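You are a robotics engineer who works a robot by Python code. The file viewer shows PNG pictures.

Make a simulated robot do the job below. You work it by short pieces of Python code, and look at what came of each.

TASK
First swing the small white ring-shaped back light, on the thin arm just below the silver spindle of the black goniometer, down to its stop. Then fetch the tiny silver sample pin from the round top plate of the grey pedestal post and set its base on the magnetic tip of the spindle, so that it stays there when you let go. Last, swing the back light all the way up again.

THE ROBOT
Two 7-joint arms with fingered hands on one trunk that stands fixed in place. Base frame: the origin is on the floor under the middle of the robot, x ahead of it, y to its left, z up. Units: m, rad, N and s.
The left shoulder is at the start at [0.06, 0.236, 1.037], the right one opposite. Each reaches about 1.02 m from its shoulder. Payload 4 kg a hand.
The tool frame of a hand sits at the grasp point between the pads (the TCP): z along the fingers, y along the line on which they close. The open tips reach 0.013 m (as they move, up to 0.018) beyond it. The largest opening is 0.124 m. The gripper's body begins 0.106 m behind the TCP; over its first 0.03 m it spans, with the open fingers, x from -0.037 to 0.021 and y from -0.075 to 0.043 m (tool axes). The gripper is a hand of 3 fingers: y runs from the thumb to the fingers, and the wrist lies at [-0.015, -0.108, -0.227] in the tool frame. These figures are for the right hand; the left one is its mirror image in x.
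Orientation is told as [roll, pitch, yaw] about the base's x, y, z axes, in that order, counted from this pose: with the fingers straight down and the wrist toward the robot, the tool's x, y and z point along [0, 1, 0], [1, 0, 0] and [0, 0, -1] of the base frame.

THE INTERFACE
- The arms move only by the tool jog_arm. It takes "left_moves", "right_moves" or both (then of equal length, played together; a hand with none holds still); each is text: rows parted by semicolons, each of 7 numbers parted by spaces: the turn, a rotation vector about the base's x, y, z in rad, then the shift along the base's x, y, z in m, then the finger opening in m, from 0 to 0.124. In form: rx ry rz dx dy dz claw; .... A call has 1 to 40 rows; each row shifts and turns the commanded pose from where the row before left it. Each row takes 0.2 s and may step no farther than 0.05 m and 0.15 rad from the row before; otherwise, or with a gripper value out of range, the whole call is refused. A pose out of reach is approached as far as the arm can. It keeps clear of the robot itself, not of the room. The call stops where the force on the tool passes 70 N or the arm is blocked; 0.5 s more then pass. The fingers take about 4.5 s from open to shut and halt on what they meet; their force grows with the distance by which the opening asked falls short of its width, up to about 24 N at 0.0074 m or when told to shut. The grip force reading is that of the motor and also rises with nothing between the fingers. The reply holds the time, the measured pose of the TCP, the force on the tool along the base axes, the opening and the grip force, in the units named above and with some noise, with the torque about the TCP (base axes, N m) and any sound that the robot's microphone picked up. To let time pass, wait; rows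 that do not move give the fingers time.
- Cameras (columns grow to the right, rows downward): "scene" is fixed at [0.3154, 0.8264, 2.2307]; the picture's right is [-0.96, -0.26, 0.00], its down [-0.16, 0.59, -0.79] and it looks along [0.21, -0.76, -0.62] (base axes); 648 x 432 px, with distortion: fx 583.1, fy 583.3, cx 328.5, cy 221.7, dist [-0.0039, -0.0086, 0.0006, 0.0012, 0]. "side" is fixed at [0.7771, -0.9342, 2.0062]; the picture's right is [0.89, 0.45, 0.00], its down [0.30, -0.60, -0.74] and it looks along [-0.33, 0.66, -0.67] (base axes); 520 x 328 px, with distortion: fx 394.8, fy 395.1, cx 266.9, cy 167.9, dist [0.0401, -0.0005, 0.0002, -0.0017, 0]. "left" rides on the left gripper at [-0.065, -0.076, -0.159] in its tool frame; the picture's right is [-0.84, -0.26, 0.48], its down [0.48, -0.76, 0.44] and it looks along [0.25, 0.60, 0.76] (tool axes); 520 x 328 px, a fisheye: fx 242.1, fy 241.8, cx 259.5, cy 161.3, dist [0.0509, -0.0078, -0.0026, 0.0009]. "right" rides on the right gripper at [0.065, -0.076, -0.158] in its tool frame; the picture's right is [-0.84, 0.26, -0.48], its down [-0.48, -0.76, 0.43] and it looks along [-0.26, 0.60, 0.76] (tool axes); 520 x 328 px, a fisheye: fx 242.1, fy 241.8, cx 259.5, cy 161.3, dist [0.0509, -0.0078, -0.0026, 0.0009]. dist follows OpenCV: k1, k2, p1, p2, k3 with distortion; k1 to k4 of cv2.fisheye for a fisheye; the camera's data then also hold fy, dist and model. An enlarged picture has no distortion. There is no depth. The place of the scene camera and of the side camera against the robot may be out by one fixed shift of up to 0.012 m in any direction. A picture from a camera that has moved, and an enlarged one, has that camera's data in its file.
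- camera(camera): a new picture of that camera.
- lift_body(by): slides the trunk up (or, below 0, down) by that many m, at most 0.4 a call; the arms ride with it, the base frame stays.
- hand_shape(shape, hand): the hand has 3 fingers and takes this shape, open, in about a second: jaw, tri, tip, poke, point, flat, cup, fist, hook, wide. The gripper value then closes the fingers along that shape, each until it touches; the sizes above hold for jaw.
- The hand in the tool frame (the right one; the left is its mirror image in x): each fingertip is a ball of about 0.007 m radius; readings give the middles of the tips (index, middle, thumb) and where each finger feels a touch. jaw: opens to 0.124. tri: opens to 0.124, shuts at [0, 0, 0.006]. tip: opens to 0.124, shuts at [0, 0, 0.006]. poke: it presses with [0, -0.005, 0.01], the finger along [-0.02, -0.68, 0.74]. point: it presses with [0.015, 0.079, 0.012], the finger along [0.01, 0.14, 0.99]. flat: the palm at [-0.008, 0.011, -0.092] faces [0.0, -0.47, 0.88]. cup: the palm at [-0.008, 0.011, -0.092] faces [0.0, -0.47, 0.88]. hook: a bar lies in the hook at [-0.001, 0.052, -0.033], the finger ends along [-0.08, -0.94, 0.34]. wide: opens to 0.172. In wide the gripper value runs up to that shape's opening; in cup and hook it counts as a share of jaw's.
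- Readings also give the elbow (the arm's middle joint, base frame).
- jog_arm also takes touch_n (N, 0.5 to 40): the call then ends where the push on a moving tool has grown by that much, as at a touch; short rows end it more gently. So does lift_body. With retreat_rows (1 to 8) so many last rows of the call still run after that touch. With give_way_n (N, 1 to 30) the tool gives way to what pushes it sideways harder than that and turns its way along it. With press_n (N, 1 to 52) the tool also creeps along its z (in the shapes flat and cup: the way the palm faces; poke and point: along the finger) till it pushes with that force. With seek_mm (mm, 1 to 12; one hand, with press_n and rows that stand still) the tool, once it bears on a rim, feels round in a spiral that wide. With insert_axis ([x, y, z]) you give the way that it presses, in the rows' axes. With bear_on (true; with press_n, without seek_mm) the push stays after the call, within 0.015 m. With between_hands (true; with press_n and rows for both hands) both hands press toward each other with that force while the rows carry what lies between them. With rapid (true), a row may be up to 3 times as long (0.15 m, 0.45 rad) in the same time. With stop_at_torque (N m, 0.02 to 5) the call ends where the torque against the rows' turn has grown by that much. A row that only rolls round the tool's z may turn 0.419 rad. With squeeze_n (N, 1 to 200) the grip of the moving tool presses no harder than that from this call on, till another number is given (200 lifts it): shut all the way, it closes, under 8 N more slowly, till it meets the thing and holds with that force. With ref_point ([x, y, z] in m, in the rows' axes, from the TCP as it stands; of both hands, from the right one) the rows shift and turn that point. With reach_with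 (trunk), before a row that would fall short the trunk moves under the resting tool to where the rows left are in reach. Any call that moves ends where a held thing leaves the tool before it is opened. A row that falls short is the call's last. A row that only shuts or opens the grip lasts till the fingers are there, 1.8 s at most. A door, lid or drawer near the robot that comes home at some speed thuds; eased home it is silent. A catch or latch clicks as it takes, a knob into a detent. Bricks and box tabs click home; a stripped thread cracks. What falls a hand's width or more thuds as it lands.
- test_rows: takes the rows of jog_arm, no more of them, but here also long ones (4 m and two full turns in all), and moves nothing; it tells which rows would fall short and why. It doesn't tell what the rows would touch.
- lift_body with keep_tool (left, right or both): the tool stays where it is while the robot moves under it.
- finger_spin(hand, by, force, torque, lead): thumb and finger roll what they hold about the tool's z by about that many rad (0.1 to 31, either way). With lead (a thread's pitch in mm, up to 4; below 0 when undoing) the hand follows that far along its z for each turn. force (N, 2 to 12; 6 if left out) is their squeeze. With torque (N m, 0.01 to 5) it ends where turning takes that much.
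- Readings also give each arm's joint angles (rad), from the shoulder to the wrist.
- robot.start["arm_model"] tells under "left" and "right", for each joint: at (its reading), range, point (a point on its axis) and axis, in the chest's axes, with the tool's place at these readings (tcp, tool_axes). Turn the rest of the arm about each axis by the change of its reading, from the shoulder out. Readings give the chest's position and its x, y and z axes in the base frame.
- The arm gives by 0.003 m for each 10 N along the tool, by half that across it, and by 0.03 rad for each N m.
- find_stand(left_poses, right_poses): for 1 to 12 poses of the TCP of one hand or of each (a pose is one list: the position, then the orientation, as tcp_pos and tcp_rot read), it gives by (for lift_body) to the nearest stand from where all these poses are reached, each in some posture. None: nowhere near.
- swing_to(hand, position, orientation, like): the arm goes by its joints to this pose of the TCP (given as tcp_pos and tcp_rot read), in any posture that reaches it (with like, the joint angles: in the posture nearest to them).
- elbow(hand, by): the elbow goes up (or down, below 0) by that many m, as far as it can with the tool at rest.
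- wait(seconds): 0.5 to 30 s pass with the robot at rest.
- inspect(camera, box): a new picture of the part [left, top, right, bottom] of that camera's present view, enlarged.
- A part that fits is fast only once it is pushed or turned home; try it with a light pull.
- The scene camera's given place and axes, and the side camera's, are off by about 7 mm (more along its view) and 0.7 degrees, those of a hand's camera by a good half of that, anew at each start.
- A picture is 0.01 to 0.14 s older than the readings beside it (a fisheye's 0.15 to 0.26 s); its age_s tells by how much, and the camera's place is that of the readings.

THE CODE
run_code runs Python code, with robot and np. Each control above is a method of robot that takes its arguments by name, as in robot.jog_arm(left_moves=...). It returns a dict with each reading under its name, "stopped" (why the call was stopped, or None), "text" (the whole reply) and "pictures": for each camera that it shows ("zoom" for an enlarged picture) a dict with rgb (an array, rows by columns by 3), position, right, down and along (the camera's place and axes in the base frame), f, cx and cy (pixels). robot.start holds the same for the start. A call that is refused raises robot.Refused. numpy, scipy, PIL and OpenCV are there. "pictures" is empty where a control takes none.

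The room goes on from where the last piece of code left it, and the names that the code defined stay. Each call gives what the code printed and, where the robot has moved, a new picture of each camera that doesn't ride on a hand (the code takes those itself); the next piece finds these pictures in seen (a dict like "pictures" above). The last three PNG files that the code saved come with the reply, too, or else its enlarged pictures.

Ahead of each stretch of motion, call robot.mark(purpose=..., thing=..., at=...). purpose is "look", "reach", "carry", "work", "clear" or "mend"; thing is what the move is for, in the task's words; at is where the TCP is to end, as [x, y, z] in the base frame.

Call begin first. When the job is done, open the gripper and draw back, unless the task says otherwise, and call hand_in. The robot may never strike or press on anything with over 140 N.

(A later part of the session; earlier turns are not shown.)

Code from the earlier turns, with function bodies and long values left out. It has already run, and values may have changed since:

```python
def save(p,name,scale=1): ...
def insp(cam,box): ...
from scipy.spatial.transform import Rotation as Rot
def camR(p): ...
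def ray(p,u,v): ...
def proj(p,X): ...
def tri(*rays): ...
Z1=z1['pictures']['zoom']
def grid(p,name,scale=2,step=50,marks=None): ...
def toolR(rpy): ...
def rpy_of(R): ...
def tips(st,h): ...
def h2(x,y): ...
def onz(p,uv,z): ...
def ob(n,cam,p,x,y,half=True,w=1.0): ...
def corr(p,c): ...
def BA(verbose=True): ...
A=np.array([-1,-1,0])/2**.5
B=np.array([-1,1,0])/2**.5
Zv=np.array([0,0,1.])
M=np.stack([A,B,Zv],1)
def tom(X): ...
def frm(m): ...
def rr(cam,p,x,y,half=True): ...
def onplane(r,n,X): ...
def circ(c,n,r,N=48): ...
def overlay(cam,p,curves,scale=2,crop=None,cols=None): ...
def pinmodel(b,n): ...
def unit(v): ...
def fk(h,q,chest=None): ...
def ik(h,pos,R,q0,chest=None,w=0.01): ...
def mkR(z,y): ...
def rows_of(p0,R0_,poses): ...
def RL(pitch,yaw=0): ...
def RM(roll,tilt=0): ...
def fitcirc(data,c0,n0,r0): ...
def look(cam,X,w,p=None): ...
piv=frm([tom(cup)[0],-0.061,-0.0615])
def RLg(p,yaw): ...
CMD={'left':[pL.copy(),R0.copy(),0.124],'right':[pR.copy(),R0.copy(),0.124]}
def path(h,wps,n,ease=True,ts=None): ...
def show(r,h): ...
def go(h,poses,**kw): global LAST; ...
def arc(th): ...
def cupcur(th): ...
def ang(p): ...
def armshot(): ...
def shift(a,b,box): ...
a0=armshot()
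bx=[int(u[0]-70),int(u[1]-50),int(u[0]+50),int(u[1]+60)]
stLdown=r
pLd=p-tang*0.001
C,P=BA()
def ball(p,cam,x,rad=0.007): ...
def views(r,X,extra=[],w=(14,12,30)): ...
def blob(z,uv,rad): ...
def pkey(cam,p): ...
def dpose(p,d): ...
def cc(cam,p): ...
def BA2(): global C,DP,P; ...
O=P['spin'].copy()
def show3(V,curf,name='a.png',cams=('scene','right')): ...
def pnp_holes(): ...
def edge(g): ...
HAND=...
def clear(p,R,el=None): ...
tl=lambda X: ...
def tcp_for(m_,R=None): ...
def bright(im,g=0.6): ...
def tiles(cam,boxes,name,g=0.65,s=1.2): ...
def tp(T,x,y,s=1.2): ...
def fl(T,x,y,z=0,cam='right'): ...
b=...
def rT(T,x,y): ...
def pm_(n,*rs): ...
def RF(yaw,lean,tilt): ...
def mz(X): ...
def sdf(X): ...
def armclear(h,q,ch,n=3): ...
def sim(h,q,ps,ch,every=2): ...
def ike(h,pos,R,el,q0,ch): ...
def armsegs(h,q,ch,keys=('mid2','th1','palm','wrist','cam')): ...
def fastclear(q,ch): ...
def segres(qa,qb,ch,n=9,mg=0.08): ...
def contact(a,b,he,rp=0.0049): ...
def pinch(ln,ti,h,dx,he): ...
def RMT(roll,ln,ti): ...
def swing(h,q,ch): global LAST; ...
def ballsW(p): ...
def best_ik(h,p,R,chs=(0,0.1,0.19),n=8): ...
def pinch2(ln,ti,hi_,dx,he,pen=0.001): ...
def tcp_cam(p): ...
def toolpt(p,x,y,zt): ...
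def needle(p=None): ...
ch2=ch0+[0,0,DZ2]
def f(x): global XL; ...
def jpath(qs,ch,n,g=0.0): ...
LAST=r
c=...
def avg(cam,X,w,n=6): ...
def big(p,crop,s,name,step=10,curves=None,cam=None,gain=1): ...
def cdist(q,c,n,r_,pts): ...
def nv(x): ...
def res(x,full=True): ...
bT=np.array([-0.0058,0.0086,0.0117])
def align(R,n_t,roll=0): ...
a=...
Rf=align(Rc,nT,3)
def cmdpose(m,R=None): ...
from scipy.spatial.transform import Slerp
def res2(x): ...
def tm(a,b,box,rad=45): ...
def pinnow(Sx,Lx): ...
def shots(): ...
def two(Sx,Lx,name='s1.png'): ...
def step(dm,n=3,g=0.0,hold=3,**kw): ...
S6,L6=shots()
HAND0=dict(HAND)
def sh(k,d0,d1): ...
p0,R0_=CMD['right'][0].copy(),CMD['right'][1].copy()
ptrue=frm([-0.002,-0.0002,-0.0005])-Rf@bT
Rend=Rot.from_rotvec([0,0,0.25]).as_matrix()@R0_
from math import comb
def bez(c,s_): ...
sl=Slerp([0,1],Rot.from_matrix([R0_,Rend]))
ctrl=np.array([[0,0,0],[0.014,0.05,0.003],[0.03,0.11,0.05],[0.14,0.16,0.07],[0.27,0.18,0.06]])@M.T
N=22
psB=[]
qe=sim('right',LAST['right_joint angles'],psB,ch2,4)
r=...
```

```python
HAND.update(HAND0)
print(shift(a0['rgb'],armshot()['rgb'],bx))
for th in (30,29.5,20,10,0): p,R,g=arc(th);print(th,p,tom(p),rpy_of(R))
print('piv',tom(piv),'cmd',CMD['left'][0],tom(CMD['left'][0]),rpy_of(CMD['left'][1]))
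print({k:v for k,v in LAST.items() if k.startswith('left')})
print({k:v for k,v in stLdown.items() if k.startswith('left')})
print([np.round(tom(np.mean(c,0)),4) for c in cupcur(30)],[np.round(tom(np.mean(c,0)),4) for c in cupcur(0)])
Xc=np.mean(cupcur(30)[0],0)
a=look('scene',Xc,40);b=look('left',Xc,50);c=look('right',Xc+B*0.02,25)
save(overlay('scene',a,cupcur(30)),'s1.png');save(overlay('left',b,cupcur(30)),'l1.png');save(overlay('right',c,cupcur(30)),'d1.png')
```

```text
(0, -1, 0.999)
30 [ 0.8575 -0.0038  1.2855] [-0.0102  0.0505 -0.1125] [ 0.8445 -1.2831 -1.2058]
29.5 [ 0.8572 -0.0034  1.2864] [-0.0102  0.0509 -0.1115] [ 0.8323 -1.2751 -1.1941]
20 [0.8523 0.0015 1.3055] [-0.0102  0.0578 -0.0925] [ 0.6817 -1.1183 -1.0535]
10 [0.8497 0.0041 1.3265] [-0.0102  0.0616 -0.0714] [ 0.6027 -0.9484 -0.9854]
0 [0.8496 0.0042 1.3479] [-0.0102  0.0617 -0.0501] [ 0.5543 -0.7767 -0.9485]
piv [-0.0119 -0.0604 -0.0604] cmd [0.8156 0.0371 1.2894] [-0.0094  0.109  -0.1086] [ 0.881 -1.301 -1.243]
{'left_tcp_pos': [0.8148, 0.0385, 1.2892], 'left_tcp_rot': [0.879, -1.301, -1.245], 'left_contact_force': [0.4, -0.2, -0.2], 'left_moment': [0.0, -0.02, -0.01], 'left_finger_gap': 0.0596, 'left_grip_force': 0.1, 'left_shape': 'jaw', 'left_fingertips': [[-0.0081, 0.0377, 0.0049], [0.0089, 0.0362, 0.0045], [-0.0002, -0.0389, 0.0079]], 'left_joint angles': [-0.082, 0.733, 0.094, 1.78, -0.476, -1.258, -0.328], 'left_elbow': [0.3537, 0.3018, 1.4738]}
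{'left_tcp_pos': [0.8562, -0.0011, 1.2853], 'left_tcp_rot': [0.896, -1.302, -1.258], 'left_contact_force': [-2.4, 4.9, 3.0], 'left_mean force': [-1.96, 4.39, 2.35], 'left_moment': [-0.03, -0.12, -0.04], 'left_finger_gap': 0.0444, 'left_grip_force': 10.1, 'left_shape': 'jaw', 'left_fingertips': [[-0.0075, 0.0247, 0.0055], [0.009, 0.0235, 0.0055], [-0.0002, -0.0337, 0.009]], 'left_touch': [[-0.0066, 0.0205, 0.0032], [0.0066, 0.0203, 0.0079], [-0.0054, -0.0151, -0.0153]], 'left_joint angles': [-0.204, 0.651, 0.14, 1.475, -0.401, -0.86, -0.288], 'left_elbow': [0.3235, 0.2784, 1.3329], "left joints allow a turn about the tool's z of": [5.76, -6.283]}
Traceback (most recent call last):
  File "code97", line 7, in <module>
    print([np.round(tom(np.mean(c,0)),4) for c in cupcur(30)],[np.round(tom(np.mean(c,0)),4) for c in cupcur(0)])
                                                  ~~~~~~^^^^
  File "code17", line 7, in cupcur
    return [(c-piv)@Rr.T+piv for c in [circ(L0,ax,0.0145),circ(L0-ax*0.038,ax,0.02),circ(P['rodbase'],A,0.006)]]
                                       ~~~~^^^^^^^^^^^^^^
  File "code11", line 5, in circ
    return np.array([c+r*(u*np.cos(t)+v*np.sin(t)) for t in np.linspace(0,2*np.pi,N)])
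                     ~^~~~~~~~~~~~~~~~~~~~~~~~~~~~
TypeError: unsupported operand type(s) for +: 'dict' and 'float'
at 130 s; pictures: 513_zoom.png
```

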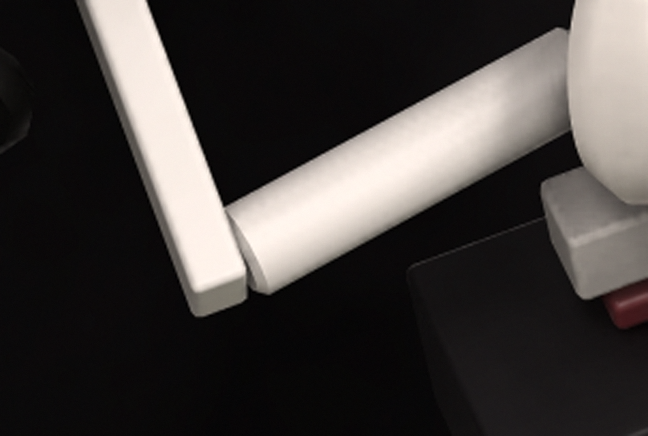

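```python
import linecache,re
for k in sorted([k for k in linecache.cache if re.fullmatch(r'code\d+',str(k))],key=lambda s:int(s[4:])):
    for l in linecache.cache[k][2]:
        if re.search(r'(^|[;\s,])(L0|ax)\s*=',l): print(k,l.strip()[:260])
print({k:np.round(tom(v),4) for k,v in P.items()})
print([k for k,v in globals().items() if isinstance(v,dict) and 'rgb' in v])
```

```text
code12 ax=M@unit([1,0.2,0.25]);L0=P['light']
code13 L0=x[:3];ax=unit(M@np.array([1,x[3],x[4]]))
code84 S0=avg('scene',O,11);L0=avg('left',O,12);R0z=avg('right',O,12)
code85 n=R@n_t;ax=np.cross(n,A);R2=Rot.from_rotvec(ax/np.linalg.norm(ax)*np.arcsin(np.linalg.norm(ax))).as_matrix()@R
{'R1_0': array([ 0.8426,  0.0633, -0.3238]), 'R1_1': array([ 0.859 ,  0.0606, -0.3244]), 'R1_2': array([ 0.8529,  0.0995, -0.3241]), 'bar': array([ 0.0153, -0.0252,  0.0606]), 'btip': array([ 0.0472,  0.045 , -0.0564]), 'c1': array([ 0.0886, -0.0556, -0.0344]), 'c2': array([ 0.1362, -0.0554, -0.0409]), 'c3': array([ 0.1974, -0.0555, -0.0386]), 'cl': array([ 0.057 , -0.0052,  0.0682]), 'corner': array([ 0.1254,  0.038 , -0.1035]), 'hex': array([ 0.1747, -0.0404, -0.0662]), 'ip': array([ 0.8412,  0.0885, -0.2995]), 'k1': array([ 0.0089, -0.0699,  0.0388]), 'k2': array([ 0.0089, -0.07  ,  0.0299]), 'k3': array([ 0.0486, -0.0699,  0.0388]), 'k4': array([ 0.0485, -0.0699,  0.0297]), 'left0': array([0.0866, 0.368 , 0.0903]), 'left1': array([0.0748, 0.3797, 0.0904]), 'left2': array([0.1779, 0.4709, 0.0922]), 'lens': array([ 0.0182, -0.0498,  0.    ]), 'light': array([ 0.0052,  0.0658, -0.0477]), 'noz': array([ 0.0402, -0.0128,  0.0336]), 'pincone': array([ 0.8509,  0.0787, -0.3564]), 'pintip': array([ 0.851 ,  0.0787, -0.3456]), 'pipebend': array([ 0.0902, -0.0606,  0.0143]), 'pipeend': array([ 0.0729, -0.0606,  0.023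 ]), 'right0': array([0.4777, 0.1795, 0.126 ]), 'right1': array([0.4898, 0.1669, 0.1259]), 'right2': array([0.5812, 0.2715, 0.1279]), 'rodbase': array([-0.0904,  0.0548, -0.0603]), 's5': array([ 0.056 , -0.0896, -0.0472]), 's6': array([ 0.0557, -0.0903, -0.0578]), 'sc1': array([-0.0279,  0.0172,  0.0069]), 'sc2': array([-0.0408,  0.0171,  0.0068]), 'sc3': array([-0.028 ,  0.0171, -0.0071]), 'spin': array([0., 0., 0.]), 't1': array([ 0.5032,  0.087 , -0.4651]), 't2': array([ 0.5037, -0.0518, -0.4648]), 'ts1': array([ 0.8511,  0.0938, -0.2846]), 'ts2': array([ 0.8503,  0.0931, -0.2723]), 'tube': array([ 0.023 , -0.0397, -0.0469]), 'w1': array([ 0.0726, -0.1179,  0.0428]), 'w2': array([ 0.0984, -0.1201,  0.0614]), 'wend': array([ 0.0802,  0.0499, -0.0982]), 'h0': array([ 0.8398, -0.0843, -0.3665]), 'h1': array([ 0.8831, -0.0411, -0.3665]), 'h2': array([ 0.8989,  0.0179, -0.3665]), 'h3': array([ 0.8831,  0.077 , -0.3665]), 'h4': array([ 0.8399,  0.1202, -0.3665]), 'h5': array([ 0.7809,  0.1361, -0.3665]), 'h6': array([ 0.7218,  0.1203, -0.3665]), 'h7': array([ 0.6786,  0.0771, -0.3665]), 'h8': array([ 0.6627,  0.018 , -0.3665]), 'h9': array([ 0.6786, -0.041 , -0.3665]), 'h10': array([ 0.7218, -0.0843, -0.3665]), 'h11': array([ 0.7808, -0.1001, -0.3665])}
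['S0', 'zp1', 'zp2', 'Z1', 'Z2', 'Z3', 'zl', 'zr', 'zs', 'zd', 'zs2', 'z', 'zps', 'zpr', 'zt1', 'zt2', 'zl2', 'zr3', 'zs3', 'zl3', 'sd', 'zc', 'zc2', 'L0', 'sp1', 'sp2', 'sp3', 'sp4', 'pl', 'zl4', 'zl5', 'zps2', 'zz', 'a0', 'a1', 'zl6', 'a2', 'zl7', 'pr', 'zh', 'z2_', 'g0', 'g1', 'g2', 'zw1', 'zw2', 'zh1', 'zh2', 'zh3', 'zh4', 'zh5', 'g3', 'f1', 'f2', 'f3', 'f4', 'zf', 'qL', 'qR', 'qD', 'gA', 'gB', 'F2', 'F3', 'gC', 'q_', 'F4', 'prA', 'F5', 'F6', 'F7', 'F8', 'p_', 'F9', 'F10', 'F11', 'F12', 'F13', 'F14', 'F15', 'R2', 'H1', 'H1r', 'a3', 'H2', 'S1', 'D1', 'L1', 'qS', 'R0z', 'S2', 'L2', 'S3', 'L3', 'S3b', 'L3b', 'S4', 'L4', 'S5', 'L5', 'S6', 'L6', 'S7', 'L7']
at 130 s; pictures: none, as the robot has not moved
```

```python
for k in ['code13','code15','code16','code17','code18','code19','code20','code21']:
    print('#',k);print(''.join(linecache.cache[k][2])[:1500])
L0=P['light']
Xc=np.mean(cupcur(30)[0],0)
a=look('scene',Xc,40);b=look('left',Xc,50);c=look('right',Xc+B*0.02,25)
save(overlay('scene',a,cupcur(30)),'s1.png');save(overlay('left',b,cupcur(30)),'l1.png');save(overlay('right',c,cupcur(30)),'d1.png')
```

```text
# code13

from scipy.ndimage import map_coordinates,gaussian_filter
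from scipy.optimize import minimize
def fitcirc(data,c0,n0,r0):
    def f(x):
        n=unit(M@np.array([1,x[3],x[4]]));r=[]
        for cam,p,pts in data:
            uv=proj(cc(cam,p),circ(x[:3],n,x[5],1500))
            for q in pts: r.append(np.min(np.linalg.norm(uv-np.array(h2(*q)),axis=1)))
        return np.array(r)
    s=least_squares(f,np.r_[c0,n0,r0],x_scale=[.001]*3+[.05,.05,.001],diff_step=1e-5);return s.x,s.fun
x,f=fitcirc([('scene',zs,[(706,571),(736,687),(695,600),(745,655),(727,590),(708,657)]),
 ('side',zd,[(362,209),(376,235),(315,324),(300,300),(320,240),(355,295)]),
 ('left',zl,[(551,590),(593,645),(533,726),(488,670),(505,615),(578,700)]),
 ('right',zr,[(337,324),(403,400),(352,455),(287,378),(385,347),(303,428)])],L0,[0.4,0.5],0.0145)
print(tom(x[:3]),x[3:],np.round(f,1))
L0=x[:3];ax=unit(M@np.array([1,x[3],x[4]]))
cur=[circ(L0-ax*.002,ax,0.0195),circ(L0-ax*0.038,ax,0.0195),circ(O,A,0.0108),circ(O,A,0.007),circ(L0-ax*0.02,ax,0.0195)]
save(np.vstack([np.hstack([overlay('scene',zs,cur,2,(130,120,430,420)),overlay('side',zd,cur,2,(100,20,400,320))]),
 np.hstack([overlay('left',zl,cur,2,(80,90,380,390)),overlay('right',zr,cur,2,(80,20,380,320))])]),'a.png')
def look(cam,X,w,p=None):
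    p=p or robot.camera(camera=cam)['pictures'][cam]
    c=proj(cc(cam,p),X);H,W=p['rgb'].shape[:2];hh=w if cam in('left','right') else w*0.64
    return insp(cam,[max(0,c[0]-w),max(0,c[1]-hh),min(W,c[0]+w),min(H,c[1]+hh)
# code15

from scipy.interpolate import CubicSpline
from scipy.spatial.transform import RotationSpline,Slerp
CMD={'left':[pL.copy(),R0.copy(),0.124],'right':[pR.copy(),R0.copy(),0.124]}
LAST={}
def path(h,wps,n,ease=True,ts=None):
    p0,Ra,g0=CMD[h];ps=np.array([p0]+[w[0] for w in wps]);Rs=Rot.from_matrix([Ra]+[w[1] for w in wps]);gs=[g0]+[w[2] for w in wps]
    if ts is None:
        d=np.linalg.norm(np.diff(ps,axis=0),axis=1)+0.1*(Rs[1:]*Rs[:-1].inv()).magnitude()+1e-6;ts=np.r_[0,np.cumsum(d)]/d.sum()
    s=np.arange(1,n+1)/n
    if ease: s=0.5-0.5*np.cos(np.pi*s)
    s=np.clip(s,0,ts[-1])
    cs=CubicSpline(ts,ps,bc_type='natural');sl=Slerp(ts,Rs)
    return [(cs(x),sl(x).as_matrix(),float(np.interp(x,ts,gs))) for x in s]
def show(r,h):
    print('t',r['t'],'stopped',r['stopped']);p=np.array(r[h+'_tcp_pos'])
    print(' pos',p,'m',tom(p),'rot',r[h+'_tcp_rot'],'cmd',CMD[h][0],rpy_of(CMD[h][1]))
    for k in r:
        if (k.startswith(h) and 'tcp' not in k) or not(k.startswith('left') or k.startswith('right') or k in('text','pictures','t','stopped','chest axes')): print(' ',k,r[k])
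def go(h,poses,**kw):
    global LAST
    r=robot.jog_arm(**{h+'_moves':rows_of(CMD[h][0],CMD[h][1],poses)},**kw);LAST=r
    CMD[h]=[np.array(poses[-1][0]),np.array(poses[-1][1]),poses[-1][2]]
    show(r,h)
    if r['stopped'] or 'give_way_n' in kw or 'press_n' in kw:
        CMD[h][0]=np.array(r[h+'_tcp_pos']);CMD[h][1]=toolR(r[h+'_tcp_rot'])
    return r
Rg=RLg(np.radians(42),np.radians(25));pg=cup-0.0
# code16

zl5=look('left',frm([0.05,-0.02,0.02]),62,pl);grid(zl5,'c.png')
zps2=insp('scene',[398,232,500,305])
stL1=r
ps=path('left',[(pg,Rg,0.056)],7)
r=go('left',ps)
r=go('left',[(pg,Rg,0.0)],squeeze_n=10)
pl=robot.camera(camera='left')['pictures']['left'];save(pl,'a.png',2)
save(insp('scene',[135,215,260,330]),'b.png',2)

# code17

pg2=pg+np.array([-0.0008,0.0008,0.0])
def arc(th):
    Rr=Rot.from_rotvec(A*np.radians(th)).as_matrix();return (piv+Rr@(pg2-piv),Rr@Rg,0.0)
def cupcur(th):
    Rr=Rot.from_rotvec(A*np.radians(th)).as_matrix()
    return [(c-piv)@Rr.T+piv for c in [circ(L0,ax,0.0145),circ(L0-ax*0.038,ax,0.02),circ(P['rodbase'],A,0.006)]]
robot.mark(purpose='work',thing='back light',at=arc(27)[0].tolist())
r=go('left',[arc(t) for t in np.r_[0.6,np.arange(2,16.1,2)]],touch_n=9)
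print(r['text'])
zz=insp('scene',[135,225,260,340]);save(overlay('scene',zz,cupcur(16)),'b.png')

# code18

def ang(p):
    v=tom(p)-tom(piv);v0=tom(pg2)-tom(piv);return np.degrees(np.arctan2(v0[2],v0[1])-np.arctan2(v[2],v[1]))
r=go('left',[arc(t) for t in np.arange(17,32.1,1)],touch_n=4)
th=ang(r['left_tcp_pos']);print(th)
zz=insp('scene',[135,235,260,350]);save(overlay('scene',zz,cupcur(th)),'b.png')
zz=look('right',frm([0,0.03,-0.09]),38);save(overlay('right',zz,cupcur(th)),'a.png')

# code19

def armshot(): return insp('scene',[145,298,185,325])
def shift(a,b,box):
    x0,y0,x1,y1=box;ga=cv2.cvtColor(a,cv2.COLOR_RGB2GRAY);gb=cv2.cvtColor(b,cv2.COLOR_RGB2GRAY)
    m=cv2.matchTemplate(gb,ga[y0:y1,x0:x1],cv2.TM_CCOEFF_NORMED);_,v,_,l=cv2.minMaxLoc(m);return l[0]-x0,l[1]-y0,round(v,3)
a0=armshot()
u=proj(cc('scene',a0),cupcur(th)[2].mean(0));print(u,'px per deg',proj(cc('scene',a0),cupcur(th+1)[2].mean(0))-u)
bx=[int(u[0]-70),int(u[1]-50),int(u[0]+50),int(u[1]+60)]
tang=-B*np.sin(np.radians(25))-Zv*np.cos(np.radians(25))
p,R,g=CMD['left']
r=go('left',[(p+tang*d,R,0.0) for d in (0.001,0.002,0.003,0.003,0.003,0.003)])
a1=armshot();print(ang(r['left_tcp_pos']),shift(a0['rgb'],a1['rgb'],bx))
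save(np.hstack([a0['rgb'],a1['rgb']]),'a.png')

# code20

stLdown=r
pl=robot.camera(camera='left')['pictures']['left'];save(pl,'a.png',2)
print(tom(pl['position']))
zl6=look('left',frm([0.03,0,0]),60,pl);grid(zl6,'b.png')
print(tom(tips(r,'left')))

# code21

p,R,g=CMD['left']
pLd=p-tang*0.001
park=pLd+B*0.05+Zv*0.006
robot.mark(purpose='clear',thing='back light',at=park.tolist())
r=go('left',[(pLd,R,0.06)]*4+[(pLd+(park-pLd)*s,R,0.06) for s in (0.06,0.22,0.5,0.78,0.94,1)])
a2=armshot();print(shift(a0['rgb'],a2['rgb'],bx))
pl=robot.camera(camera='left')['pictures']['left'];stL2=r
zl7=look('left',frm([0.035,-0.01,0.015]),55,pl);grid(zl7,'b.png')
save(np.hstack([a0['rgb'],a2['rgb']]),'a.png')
at 130 s; pictures: s1.png, l1.png, d1.png
```

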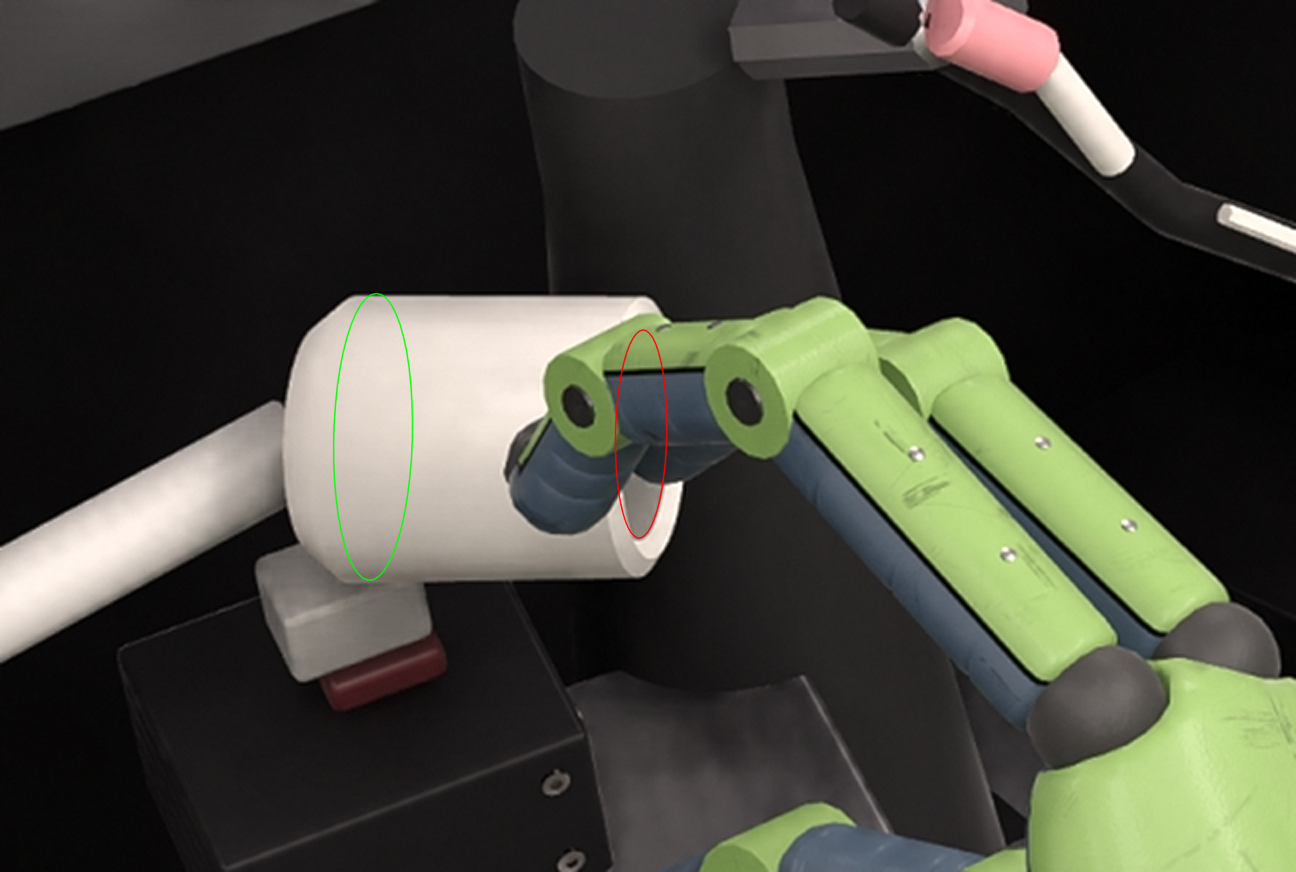

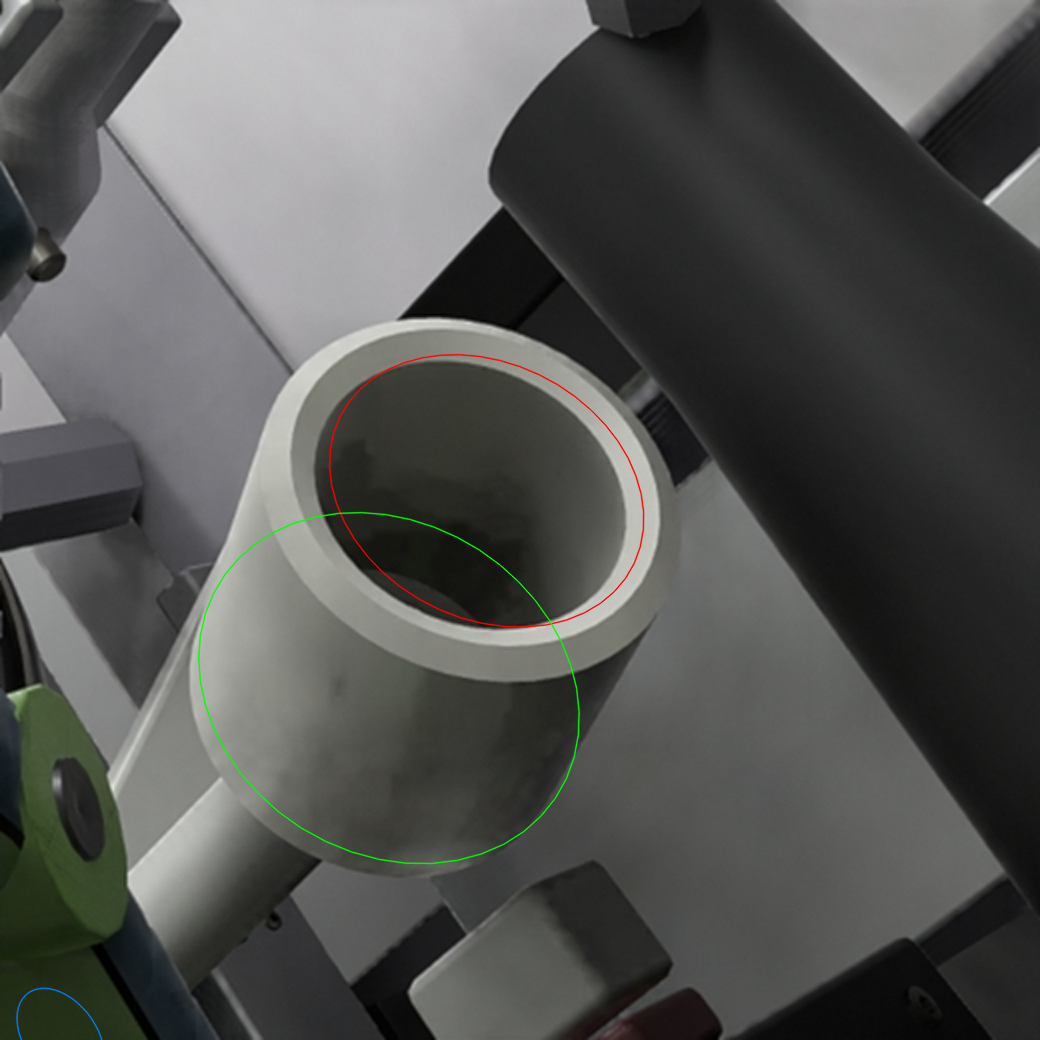

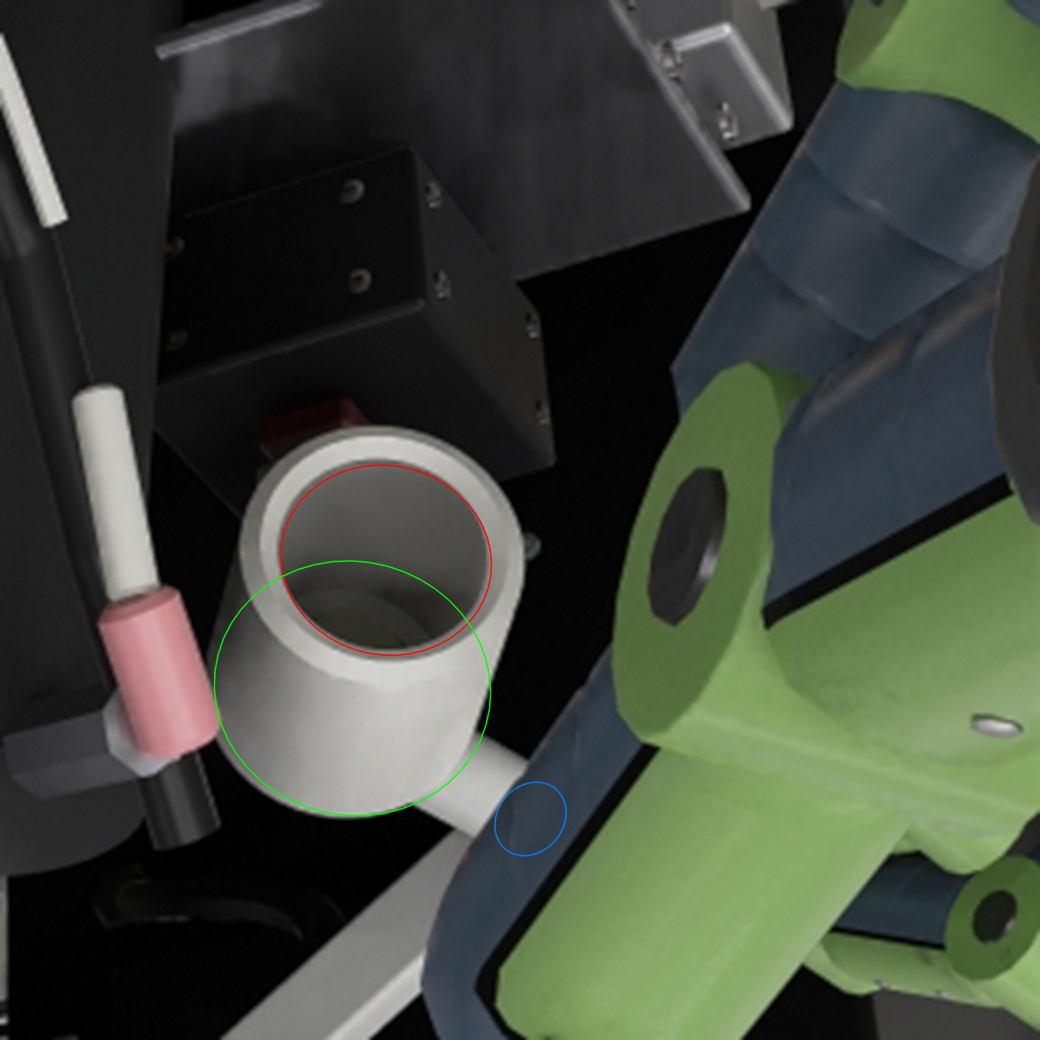

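```python
print(tom(pLd))
pg3=arc(29.7)[0]+B*0.001;R3=arc(30)[1]
pA,RA,_=CMD['left'];sl=Slerp([0,1],Rot.from_matrix([RA,R3]))
psA=[(pA+(pg3-pA)*s_,sl(s_).as_matrix(),0.06) for s_ in 0.5-0.5*np.cos(np.pi*np.arange(1,8)/7)]
psU=[arc(t) for t in np.linspace(28,0,8)]
q=sim('left',LAST['left_joint angles'],psA,ch2,7);q=sim('left',q,psU,ch2,2)
pT,RT,_=arc(0)
c2=np.array([pT,pT+B*0.07+A*0.015+Zv*0.03,pT+B*0.12+A*0.05+Zv*0.04,[0.68,0.07,1.37]])
psC=[(bez(c2,s_),RT,0.06) for s_ in 0.5-0.5*np.cos(np.pi*np.arange(1,13)/12)]
q=sim('left',q,psC,ch2,2)
print(np.round(RT.T@M,2))
print(robot.test_rows(left_moves=rows_of(pA,RA,psA+psU+psC))['text'])
for k in ['zs2','zs3','Z1','Z2','Z3','zc','zc2','sd','z','zt1','zt2']:
    p=globals()[k];print(k,np.round(p['position'],2),p['f'],np.round(proj(p,P['rodbase'])),np.round(proj(p,P['light'])))
```

```text
[-0.0113  0.0527 -0.1144]
6 [ 0.857 -0.003  1.286] [-0.13  0.84  0.1   1.6  -0.44 -1.15 -0.34] 0.0 [0.38 0.27 1.44] [(-0.025, 'idx1', 'gonio'), (-0.021, 'th1', 'gonio')]
1 [ 0.854 -0.     1.297] [-0.16  0.77  0.09  1.62 -0.43 -1.01 -0.35] 0.0 [0.36 0.28 1.47] [(-0.022, 'idx1', 'gonio'), (-0.016, 'th1', 'gonio')]
3 [0.851 0.003 1.314] [-0.19  0.69  0.07  1.61 -0.42 -0.79 -0.35] 0.0 [0.34 0.28 1.49] [(-0.019, 'idx1', 'gonio'), (-0.013, 'idx2', 'gonio')]
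5 [0.849 0.004 1.331] [-0.23  0.64  0.06  1.56 -0.44 -0.56 -0.34] 0.0 [0.32 0.28 1.51] [(-0.018, 'idx1', 'gonio'), (-0.006, 'th1', 'gonio')]
7 [0.85  0.004 1.348] [-0.25  0.61  0.08  1.47 -0.47 -0.31 -0.32] 0.0 [0.31 0.28 1.52] [(-0.006, 'idx1', 'gonio'), (-0.004, 'th1', 'gonio')]
1 [0.838 0.012 1.354] [-0.25  0.57  0.08  1.52 -0.47 -0.31 -0.32] 0.0 [0.3  0.28 1.52] [(0.001, 'idx1', 'gonio'), (0.009, 'th1', 'gonio')]
3 [0.805 0.029 1.367] [-0.25  0.47  0.07  1.63 -0.46 -0.33 -0.32] 0.0 [0.27 0.3  1.54] [(0.035, 'idx1', 'gonio'), (0.045, 'th1', 'gonio')]
5 [0.761 0.046 1.377] [-0.25  0.35  0.06  1.78 -0.44 -0.35 -0.34] 0.0 [0.23 0.32 1.56] [(0.052, 'upper', 'cabinet'), (0.057, 'fore', 'cabinet')]
7 [0.719 0.058 1.378] [-0.26  0.25  0.05  1.91 -0.41 -0.38 -0.36] 0.0 [0.19 0.33 1.57] [(0.06, 'upper', 'cabinet'), (0.062, 'fore', 'cabinet')]
9 [0.69  0.067 1.373] [-0.27  0.18  0.04  2.01 -0.39 -0.41 -0.38] 0.0 [0.17 0.34 1.58] [(0.065, 'fore', 'cabinet'), (0.071, 'upper', 'cabinet')]
11 [0.68 0.07 1.37] [-0.27  0.16  0.04  2.04 -0.39 -0.43 -0.38] 0.0 [0.16 0.34 1.58] [(0.066, 'fore', 'cabinet'), (0.075, 'upper', 'cabinet')]
[[-0.9   0.23  0.38]
 [ 0.12 -0.7   0.7 ]
 [-0.42 -0.67 -0.61]]
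every row is in reach
left fingertips at the last pose, as now bent (base frame): [[0.695, 0.043, 1.39], [0.703, 0.057, 1.396], [0.669, 0.093, 1.339]]
zs2 [0.32 0.83 2.23] 1155.2 [188. 221.] [274. 188.]
zs3 [0.32 0.83 2.23] 1495.0 [110. 517.] [221. 475.]
Z1 [0.32 0.83 2.23] 2510.6 [201. 332.] [387. 261.]
Z2 [ 0.78 -0.93  2.01] 1856.9 [306. 172.] [159. 176.]
Z3 [ 0.78 -0.93  2.01] 1729.2 [1603. -476.] [1466. -472.]
zc [ 0.78 -0.93  2.01] 500.5 [450. 184.] [411. 186.]
zc2 [0.32 0.83 2.23] 1643.0 [-489.    5.] [-368.  -41.]
sd [ 0.78 -0.93  2.  ] 394.8 [480. 144.] [448. 145.]
z [ 0.4  -0.15  1.49] 966.2 [-1993. -2044.] [-1590. -1736.]
zt1 [0.32 0.83 2.23] 3635.9 [-1133.    71.] [-864.  -30.]
zt2 [ 0.78 -0.93  2.01] 2060.7 [1422. -613.] [1259. -608.]
at 130 s; pictures: scene, side
```

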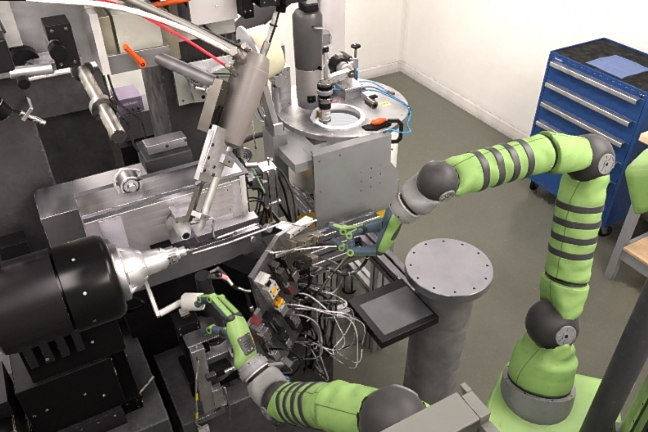

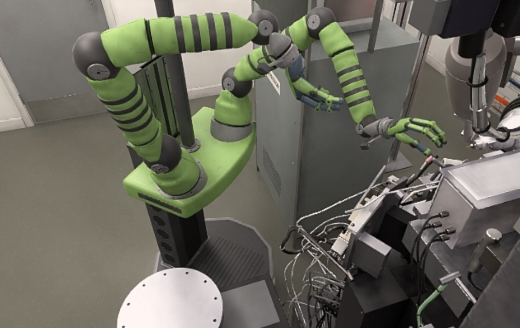

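```python
pg3=frm([-0.0108,0.0522,-0.1132]);R3=arc(30.3)[1]
sl=Slerp([0,1],Rot.from_matrix([RA,R3]))
psA=[(pA+(pg3-pA)*s_,sl(s_).as_matrix(),0.06) for s_ in 0.5-0.5*np.cos(np.pi*np.arange(1,8)/7)]
robot.mark(purpose='reach',thing='back light',at=pg3.tolist())
r=go('left',psA)
if np.linalg.norm(r['left_contact_force'])<5 and not r['stopped']:
    r=go('left',[(pg3,R3,0.0)],squeeze_n=10)
print(shift(a0['rgb'],armshot()['rgb'],bx))
save(look('scene',Xc,40),'s1.png',2);save(look('left',Xc,70),'l1.png',2);save(look('right',Xc+B*0.0,25),'d1.png',2)
```

```text
t 132.2 stopped None
 pos [ 0.8566 -0.0003  1.2878] m [-0.012   0.0536 -0.1102] rot [0.838, -1.29, -1.204] cmd [ 0.8567 -0.0021  1.2848] [ 0.8521 -1.2879 -1.2132]
  left_contact_force [-0.4, 1.4, -0.2]
  left_moment [0.01, 0.0, -0.03]
  left_finger_gap 0.0597
  left_grip_force 0.0
  left_shape jaw
  left_fingertips [[-0.0081, 0.0377, 0.0049], [0.0089, 0.0362, 0.0045], [0.0001, -0.038, 0.0062]]
  left_touch [None, None, [-0.0053, -0.0165, -0.0143]]
  left_joint angles [-0.129, 0.838, 0.106, 1.602, -0.443, -1.159, -0.335]
  left_elbow [0.379, 0.2717, 1.4456]
  left joints allow a turn about the tool's z of [6.283, -6.109]
  trunk travel left (down, up) [-0.57, 0.02]
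  chest position [0.0028, -0.0003, 1.2073]
t 134.0 stopped None
 pos [0.8573 0.0001 1.2877] m [-0.0128  0.0534 -0.1103] rot [0.845, -1.293, -1.213] cmd [ 0.8567 -0.0021  1.2848] [ 0.8521 -1.2879 -1.2132]
  left_contact_force [0.3, 2.1, 1.1]
  left_mean force [-0.98, 1.13, -0.38]
  left_moment [-0.07, -0.12, -0.05]
  left_finger_gap 0.0439
  left_grip_force 10.2
  left_shape jaw
  left_fingertips [[-0.0077, 0.0239, 0.0048], [0.0089, 0.0222, 0.0045], [0.0006, -0.0358, 0.0072]]
  left_touch [[-0.0093, 0.0193, 0.0044], [0.0062, 0.0173, 0.009], [-0.0044, -0.016, -0.0145]]
  left_joint angles [-0.129, 0.838, 0.106, 1.602, -0.445, -1.162, -0.333]
  left_elbow [0.3797, 0.2746, 1.4451]
  left joints allow a turn about the tool's z of [6.283, -6.109]
  trunk travel left (down, up) [-0.57, 0.02]
  chest position [0.0027, -0.0003, 1.2074]
(0, -1, 0.999)
at 134 s; pictures: scene, side, s1.png, l1.png, d1.png
```

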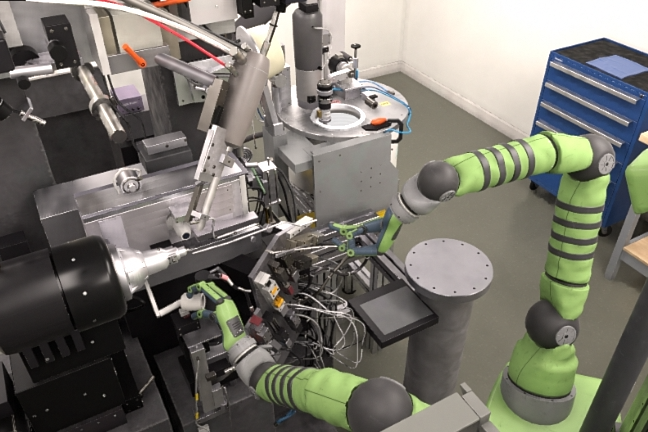

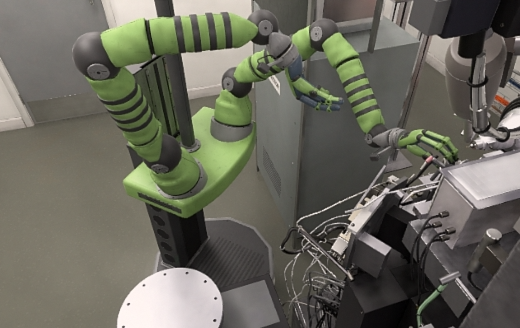

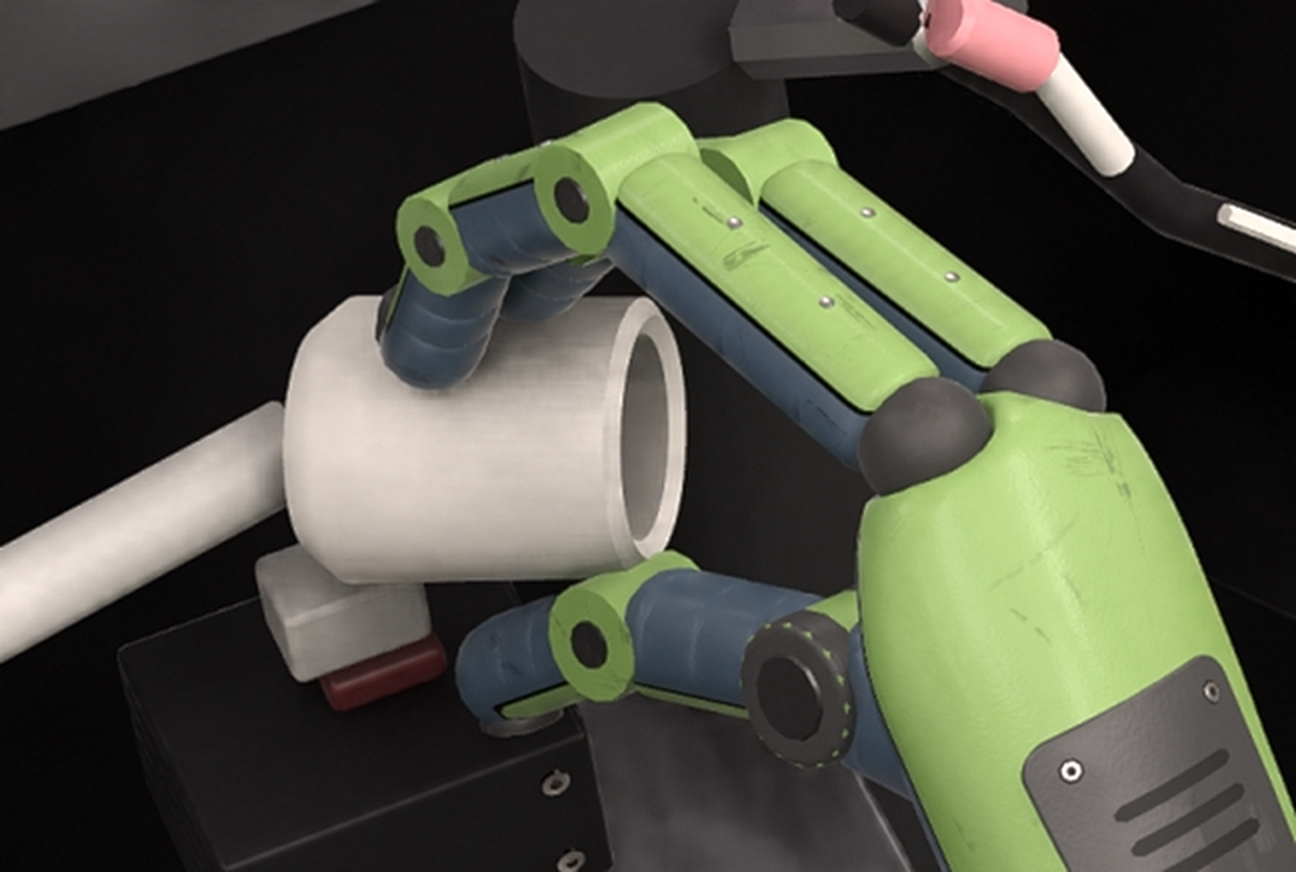

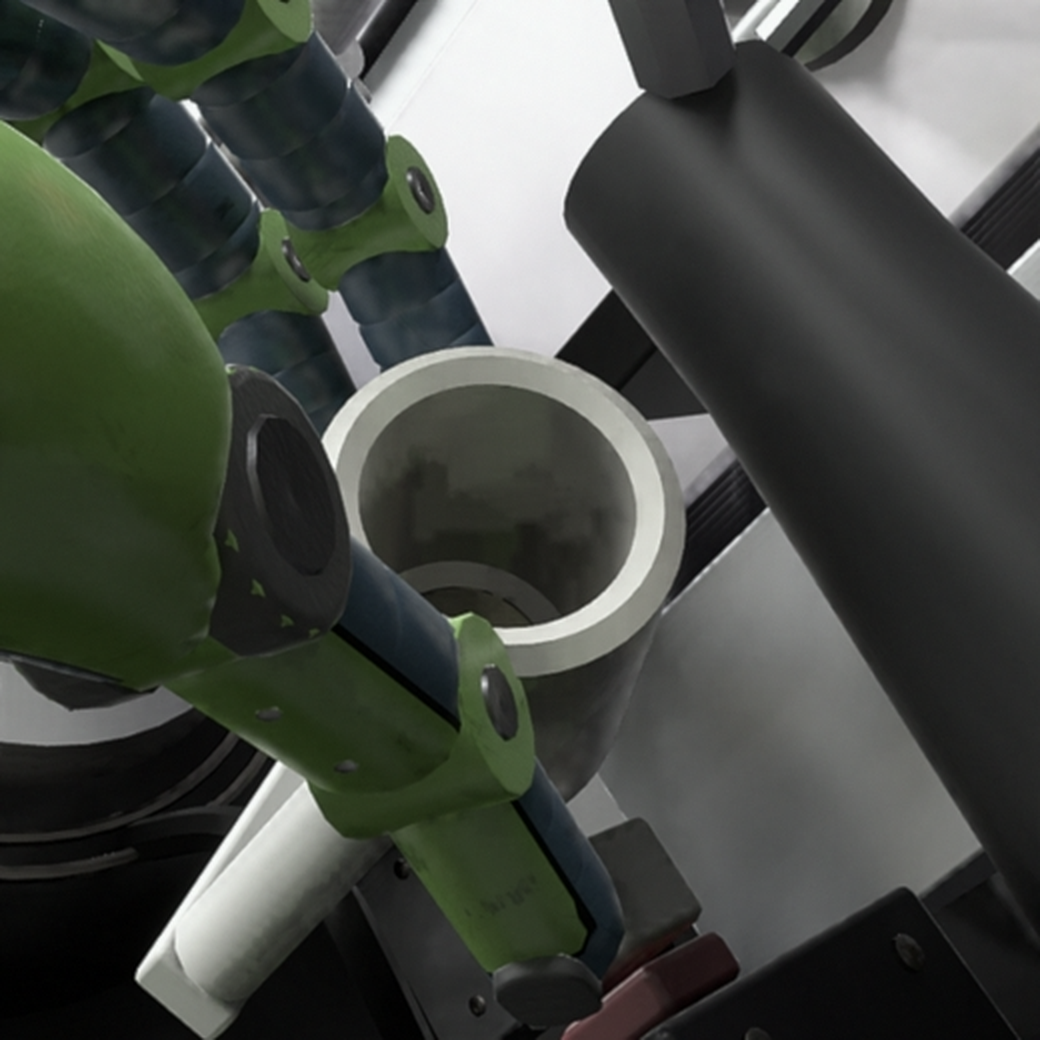

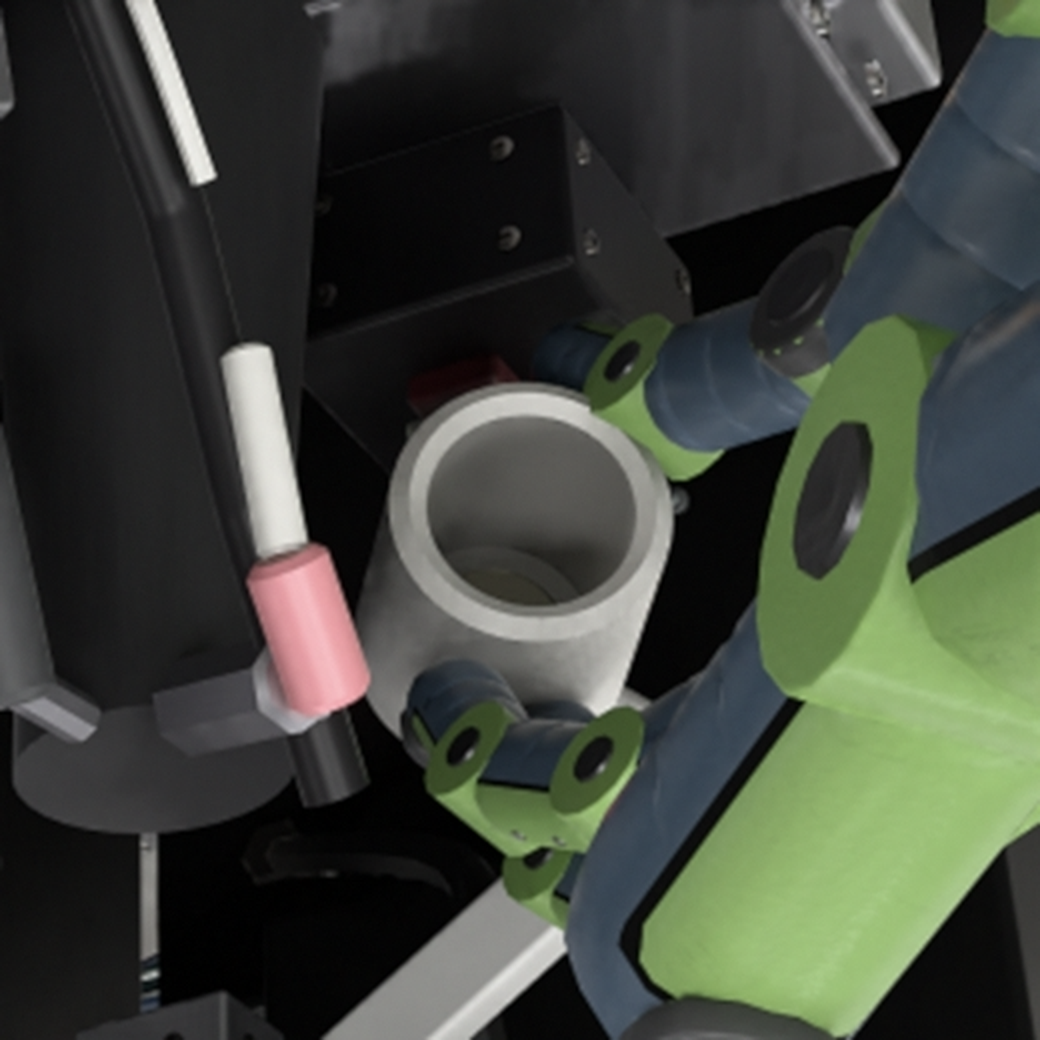

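```python
def arc3(d):
    Rr=Rot.from_rotvec(-A*np.radians(d)).as_matrix();return (piv+Rr@(pg3+B*0.0005*min(1,d/5)-piv),Rr@R3,0.0)
robot.mark(purpose='work',thing='back light',at=arc3(31)[0].tolist())
r=go('left',[arc3(d) for d in np.r_[0.6,np.arange(2,26.1,2),27.5,28.7,29.7,30.5,31.2,31.2,31.2,31.2]],touch_n=9)
print(r['text'][:200])
def same(cam,ref):
    p0=robot.camera(camera=cam)['pictures'][cam];H,W=ref['rgb'].shape[:2]
    o,d=ray(ref,-0.5,-0.5);a=proj(p0,o+d);o,d=ray(ref,W-.5,H-.5);b=proj(p0,o+d)
    return insp(cam,[a[0]+.5,a[1]+.5,b[0]+.5,b[1]+.5])
U1=same('scene',Z1);print([ (U1[k],Z1[k]) for k in('f','cx','cy')])
save(np.hstack([Z1['rgb'],U1['rgb']]),'s1.png')
def upshot(): return look('scene',P['rodbase'],20)
u1=upshot();save(overlay('scene',u1,cupcur(0)),'d1.png')
```

```text
t 136.3 stopped stopped in row 10 (left hand): the held thing left the tool; the commanded pose is now the measured one
 pos [0.8493 0.0066 1.3198] m [-0.0117  0.0636 -0.0782] rot [0.625, -1.016, -1.003] cmd [0.8486 0.006  1.351 ] [ 0.5508 -0.7612 -0.946 ]
  left_contact_force [0.1, 2.0, -0.9]
  left_moment [0.07, 0.0, -0.04]
  left_finger_gap 0.0325
  left_grip_force 5.4
  left_shape jaw
  left_fingertips [[-0.0075, 0.014, 0.0037], [0.0093, 0.0143, 0.0041], [0.0004, -0.0311, 0.0081]]
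  left_touch [None, None, [-0.0031, -0.0272, 0.0115]]
  left_joint angles [-0.197, 0.663, 0.07, 1.609, -0.431, -0.731, -0.34]
  left_elbow [0.3291, 0.2826, 1.4973]
  left joints allow a turn about the tool's z of [3.84, -6.283]
  trunk travel left (down, up) [-0.57, 0.02]
  chest position [0.0028, -0.0002, 1.2074]
  stopped in row 10 (left hand) the held thing left the tool; the commanded pose is now the measured one
t: 136.3
left_tcp_pos: [0.8493, 0.0066, 1.3198]
left_tcp_rot: [0.625, -1.016, -1.003]
left_contact_force: [0.1, 2.0, -0.9]
left_moment: [0.07, 0.0, -0.04]
left_finger_gap: 0.0325
left_grip_force: 5.4

[(2510.6, 2510.6), (942.8, 942.8), (29.3, 31.6)]
at 137 s; pictures: scene, side, s1.png, d1.png
```

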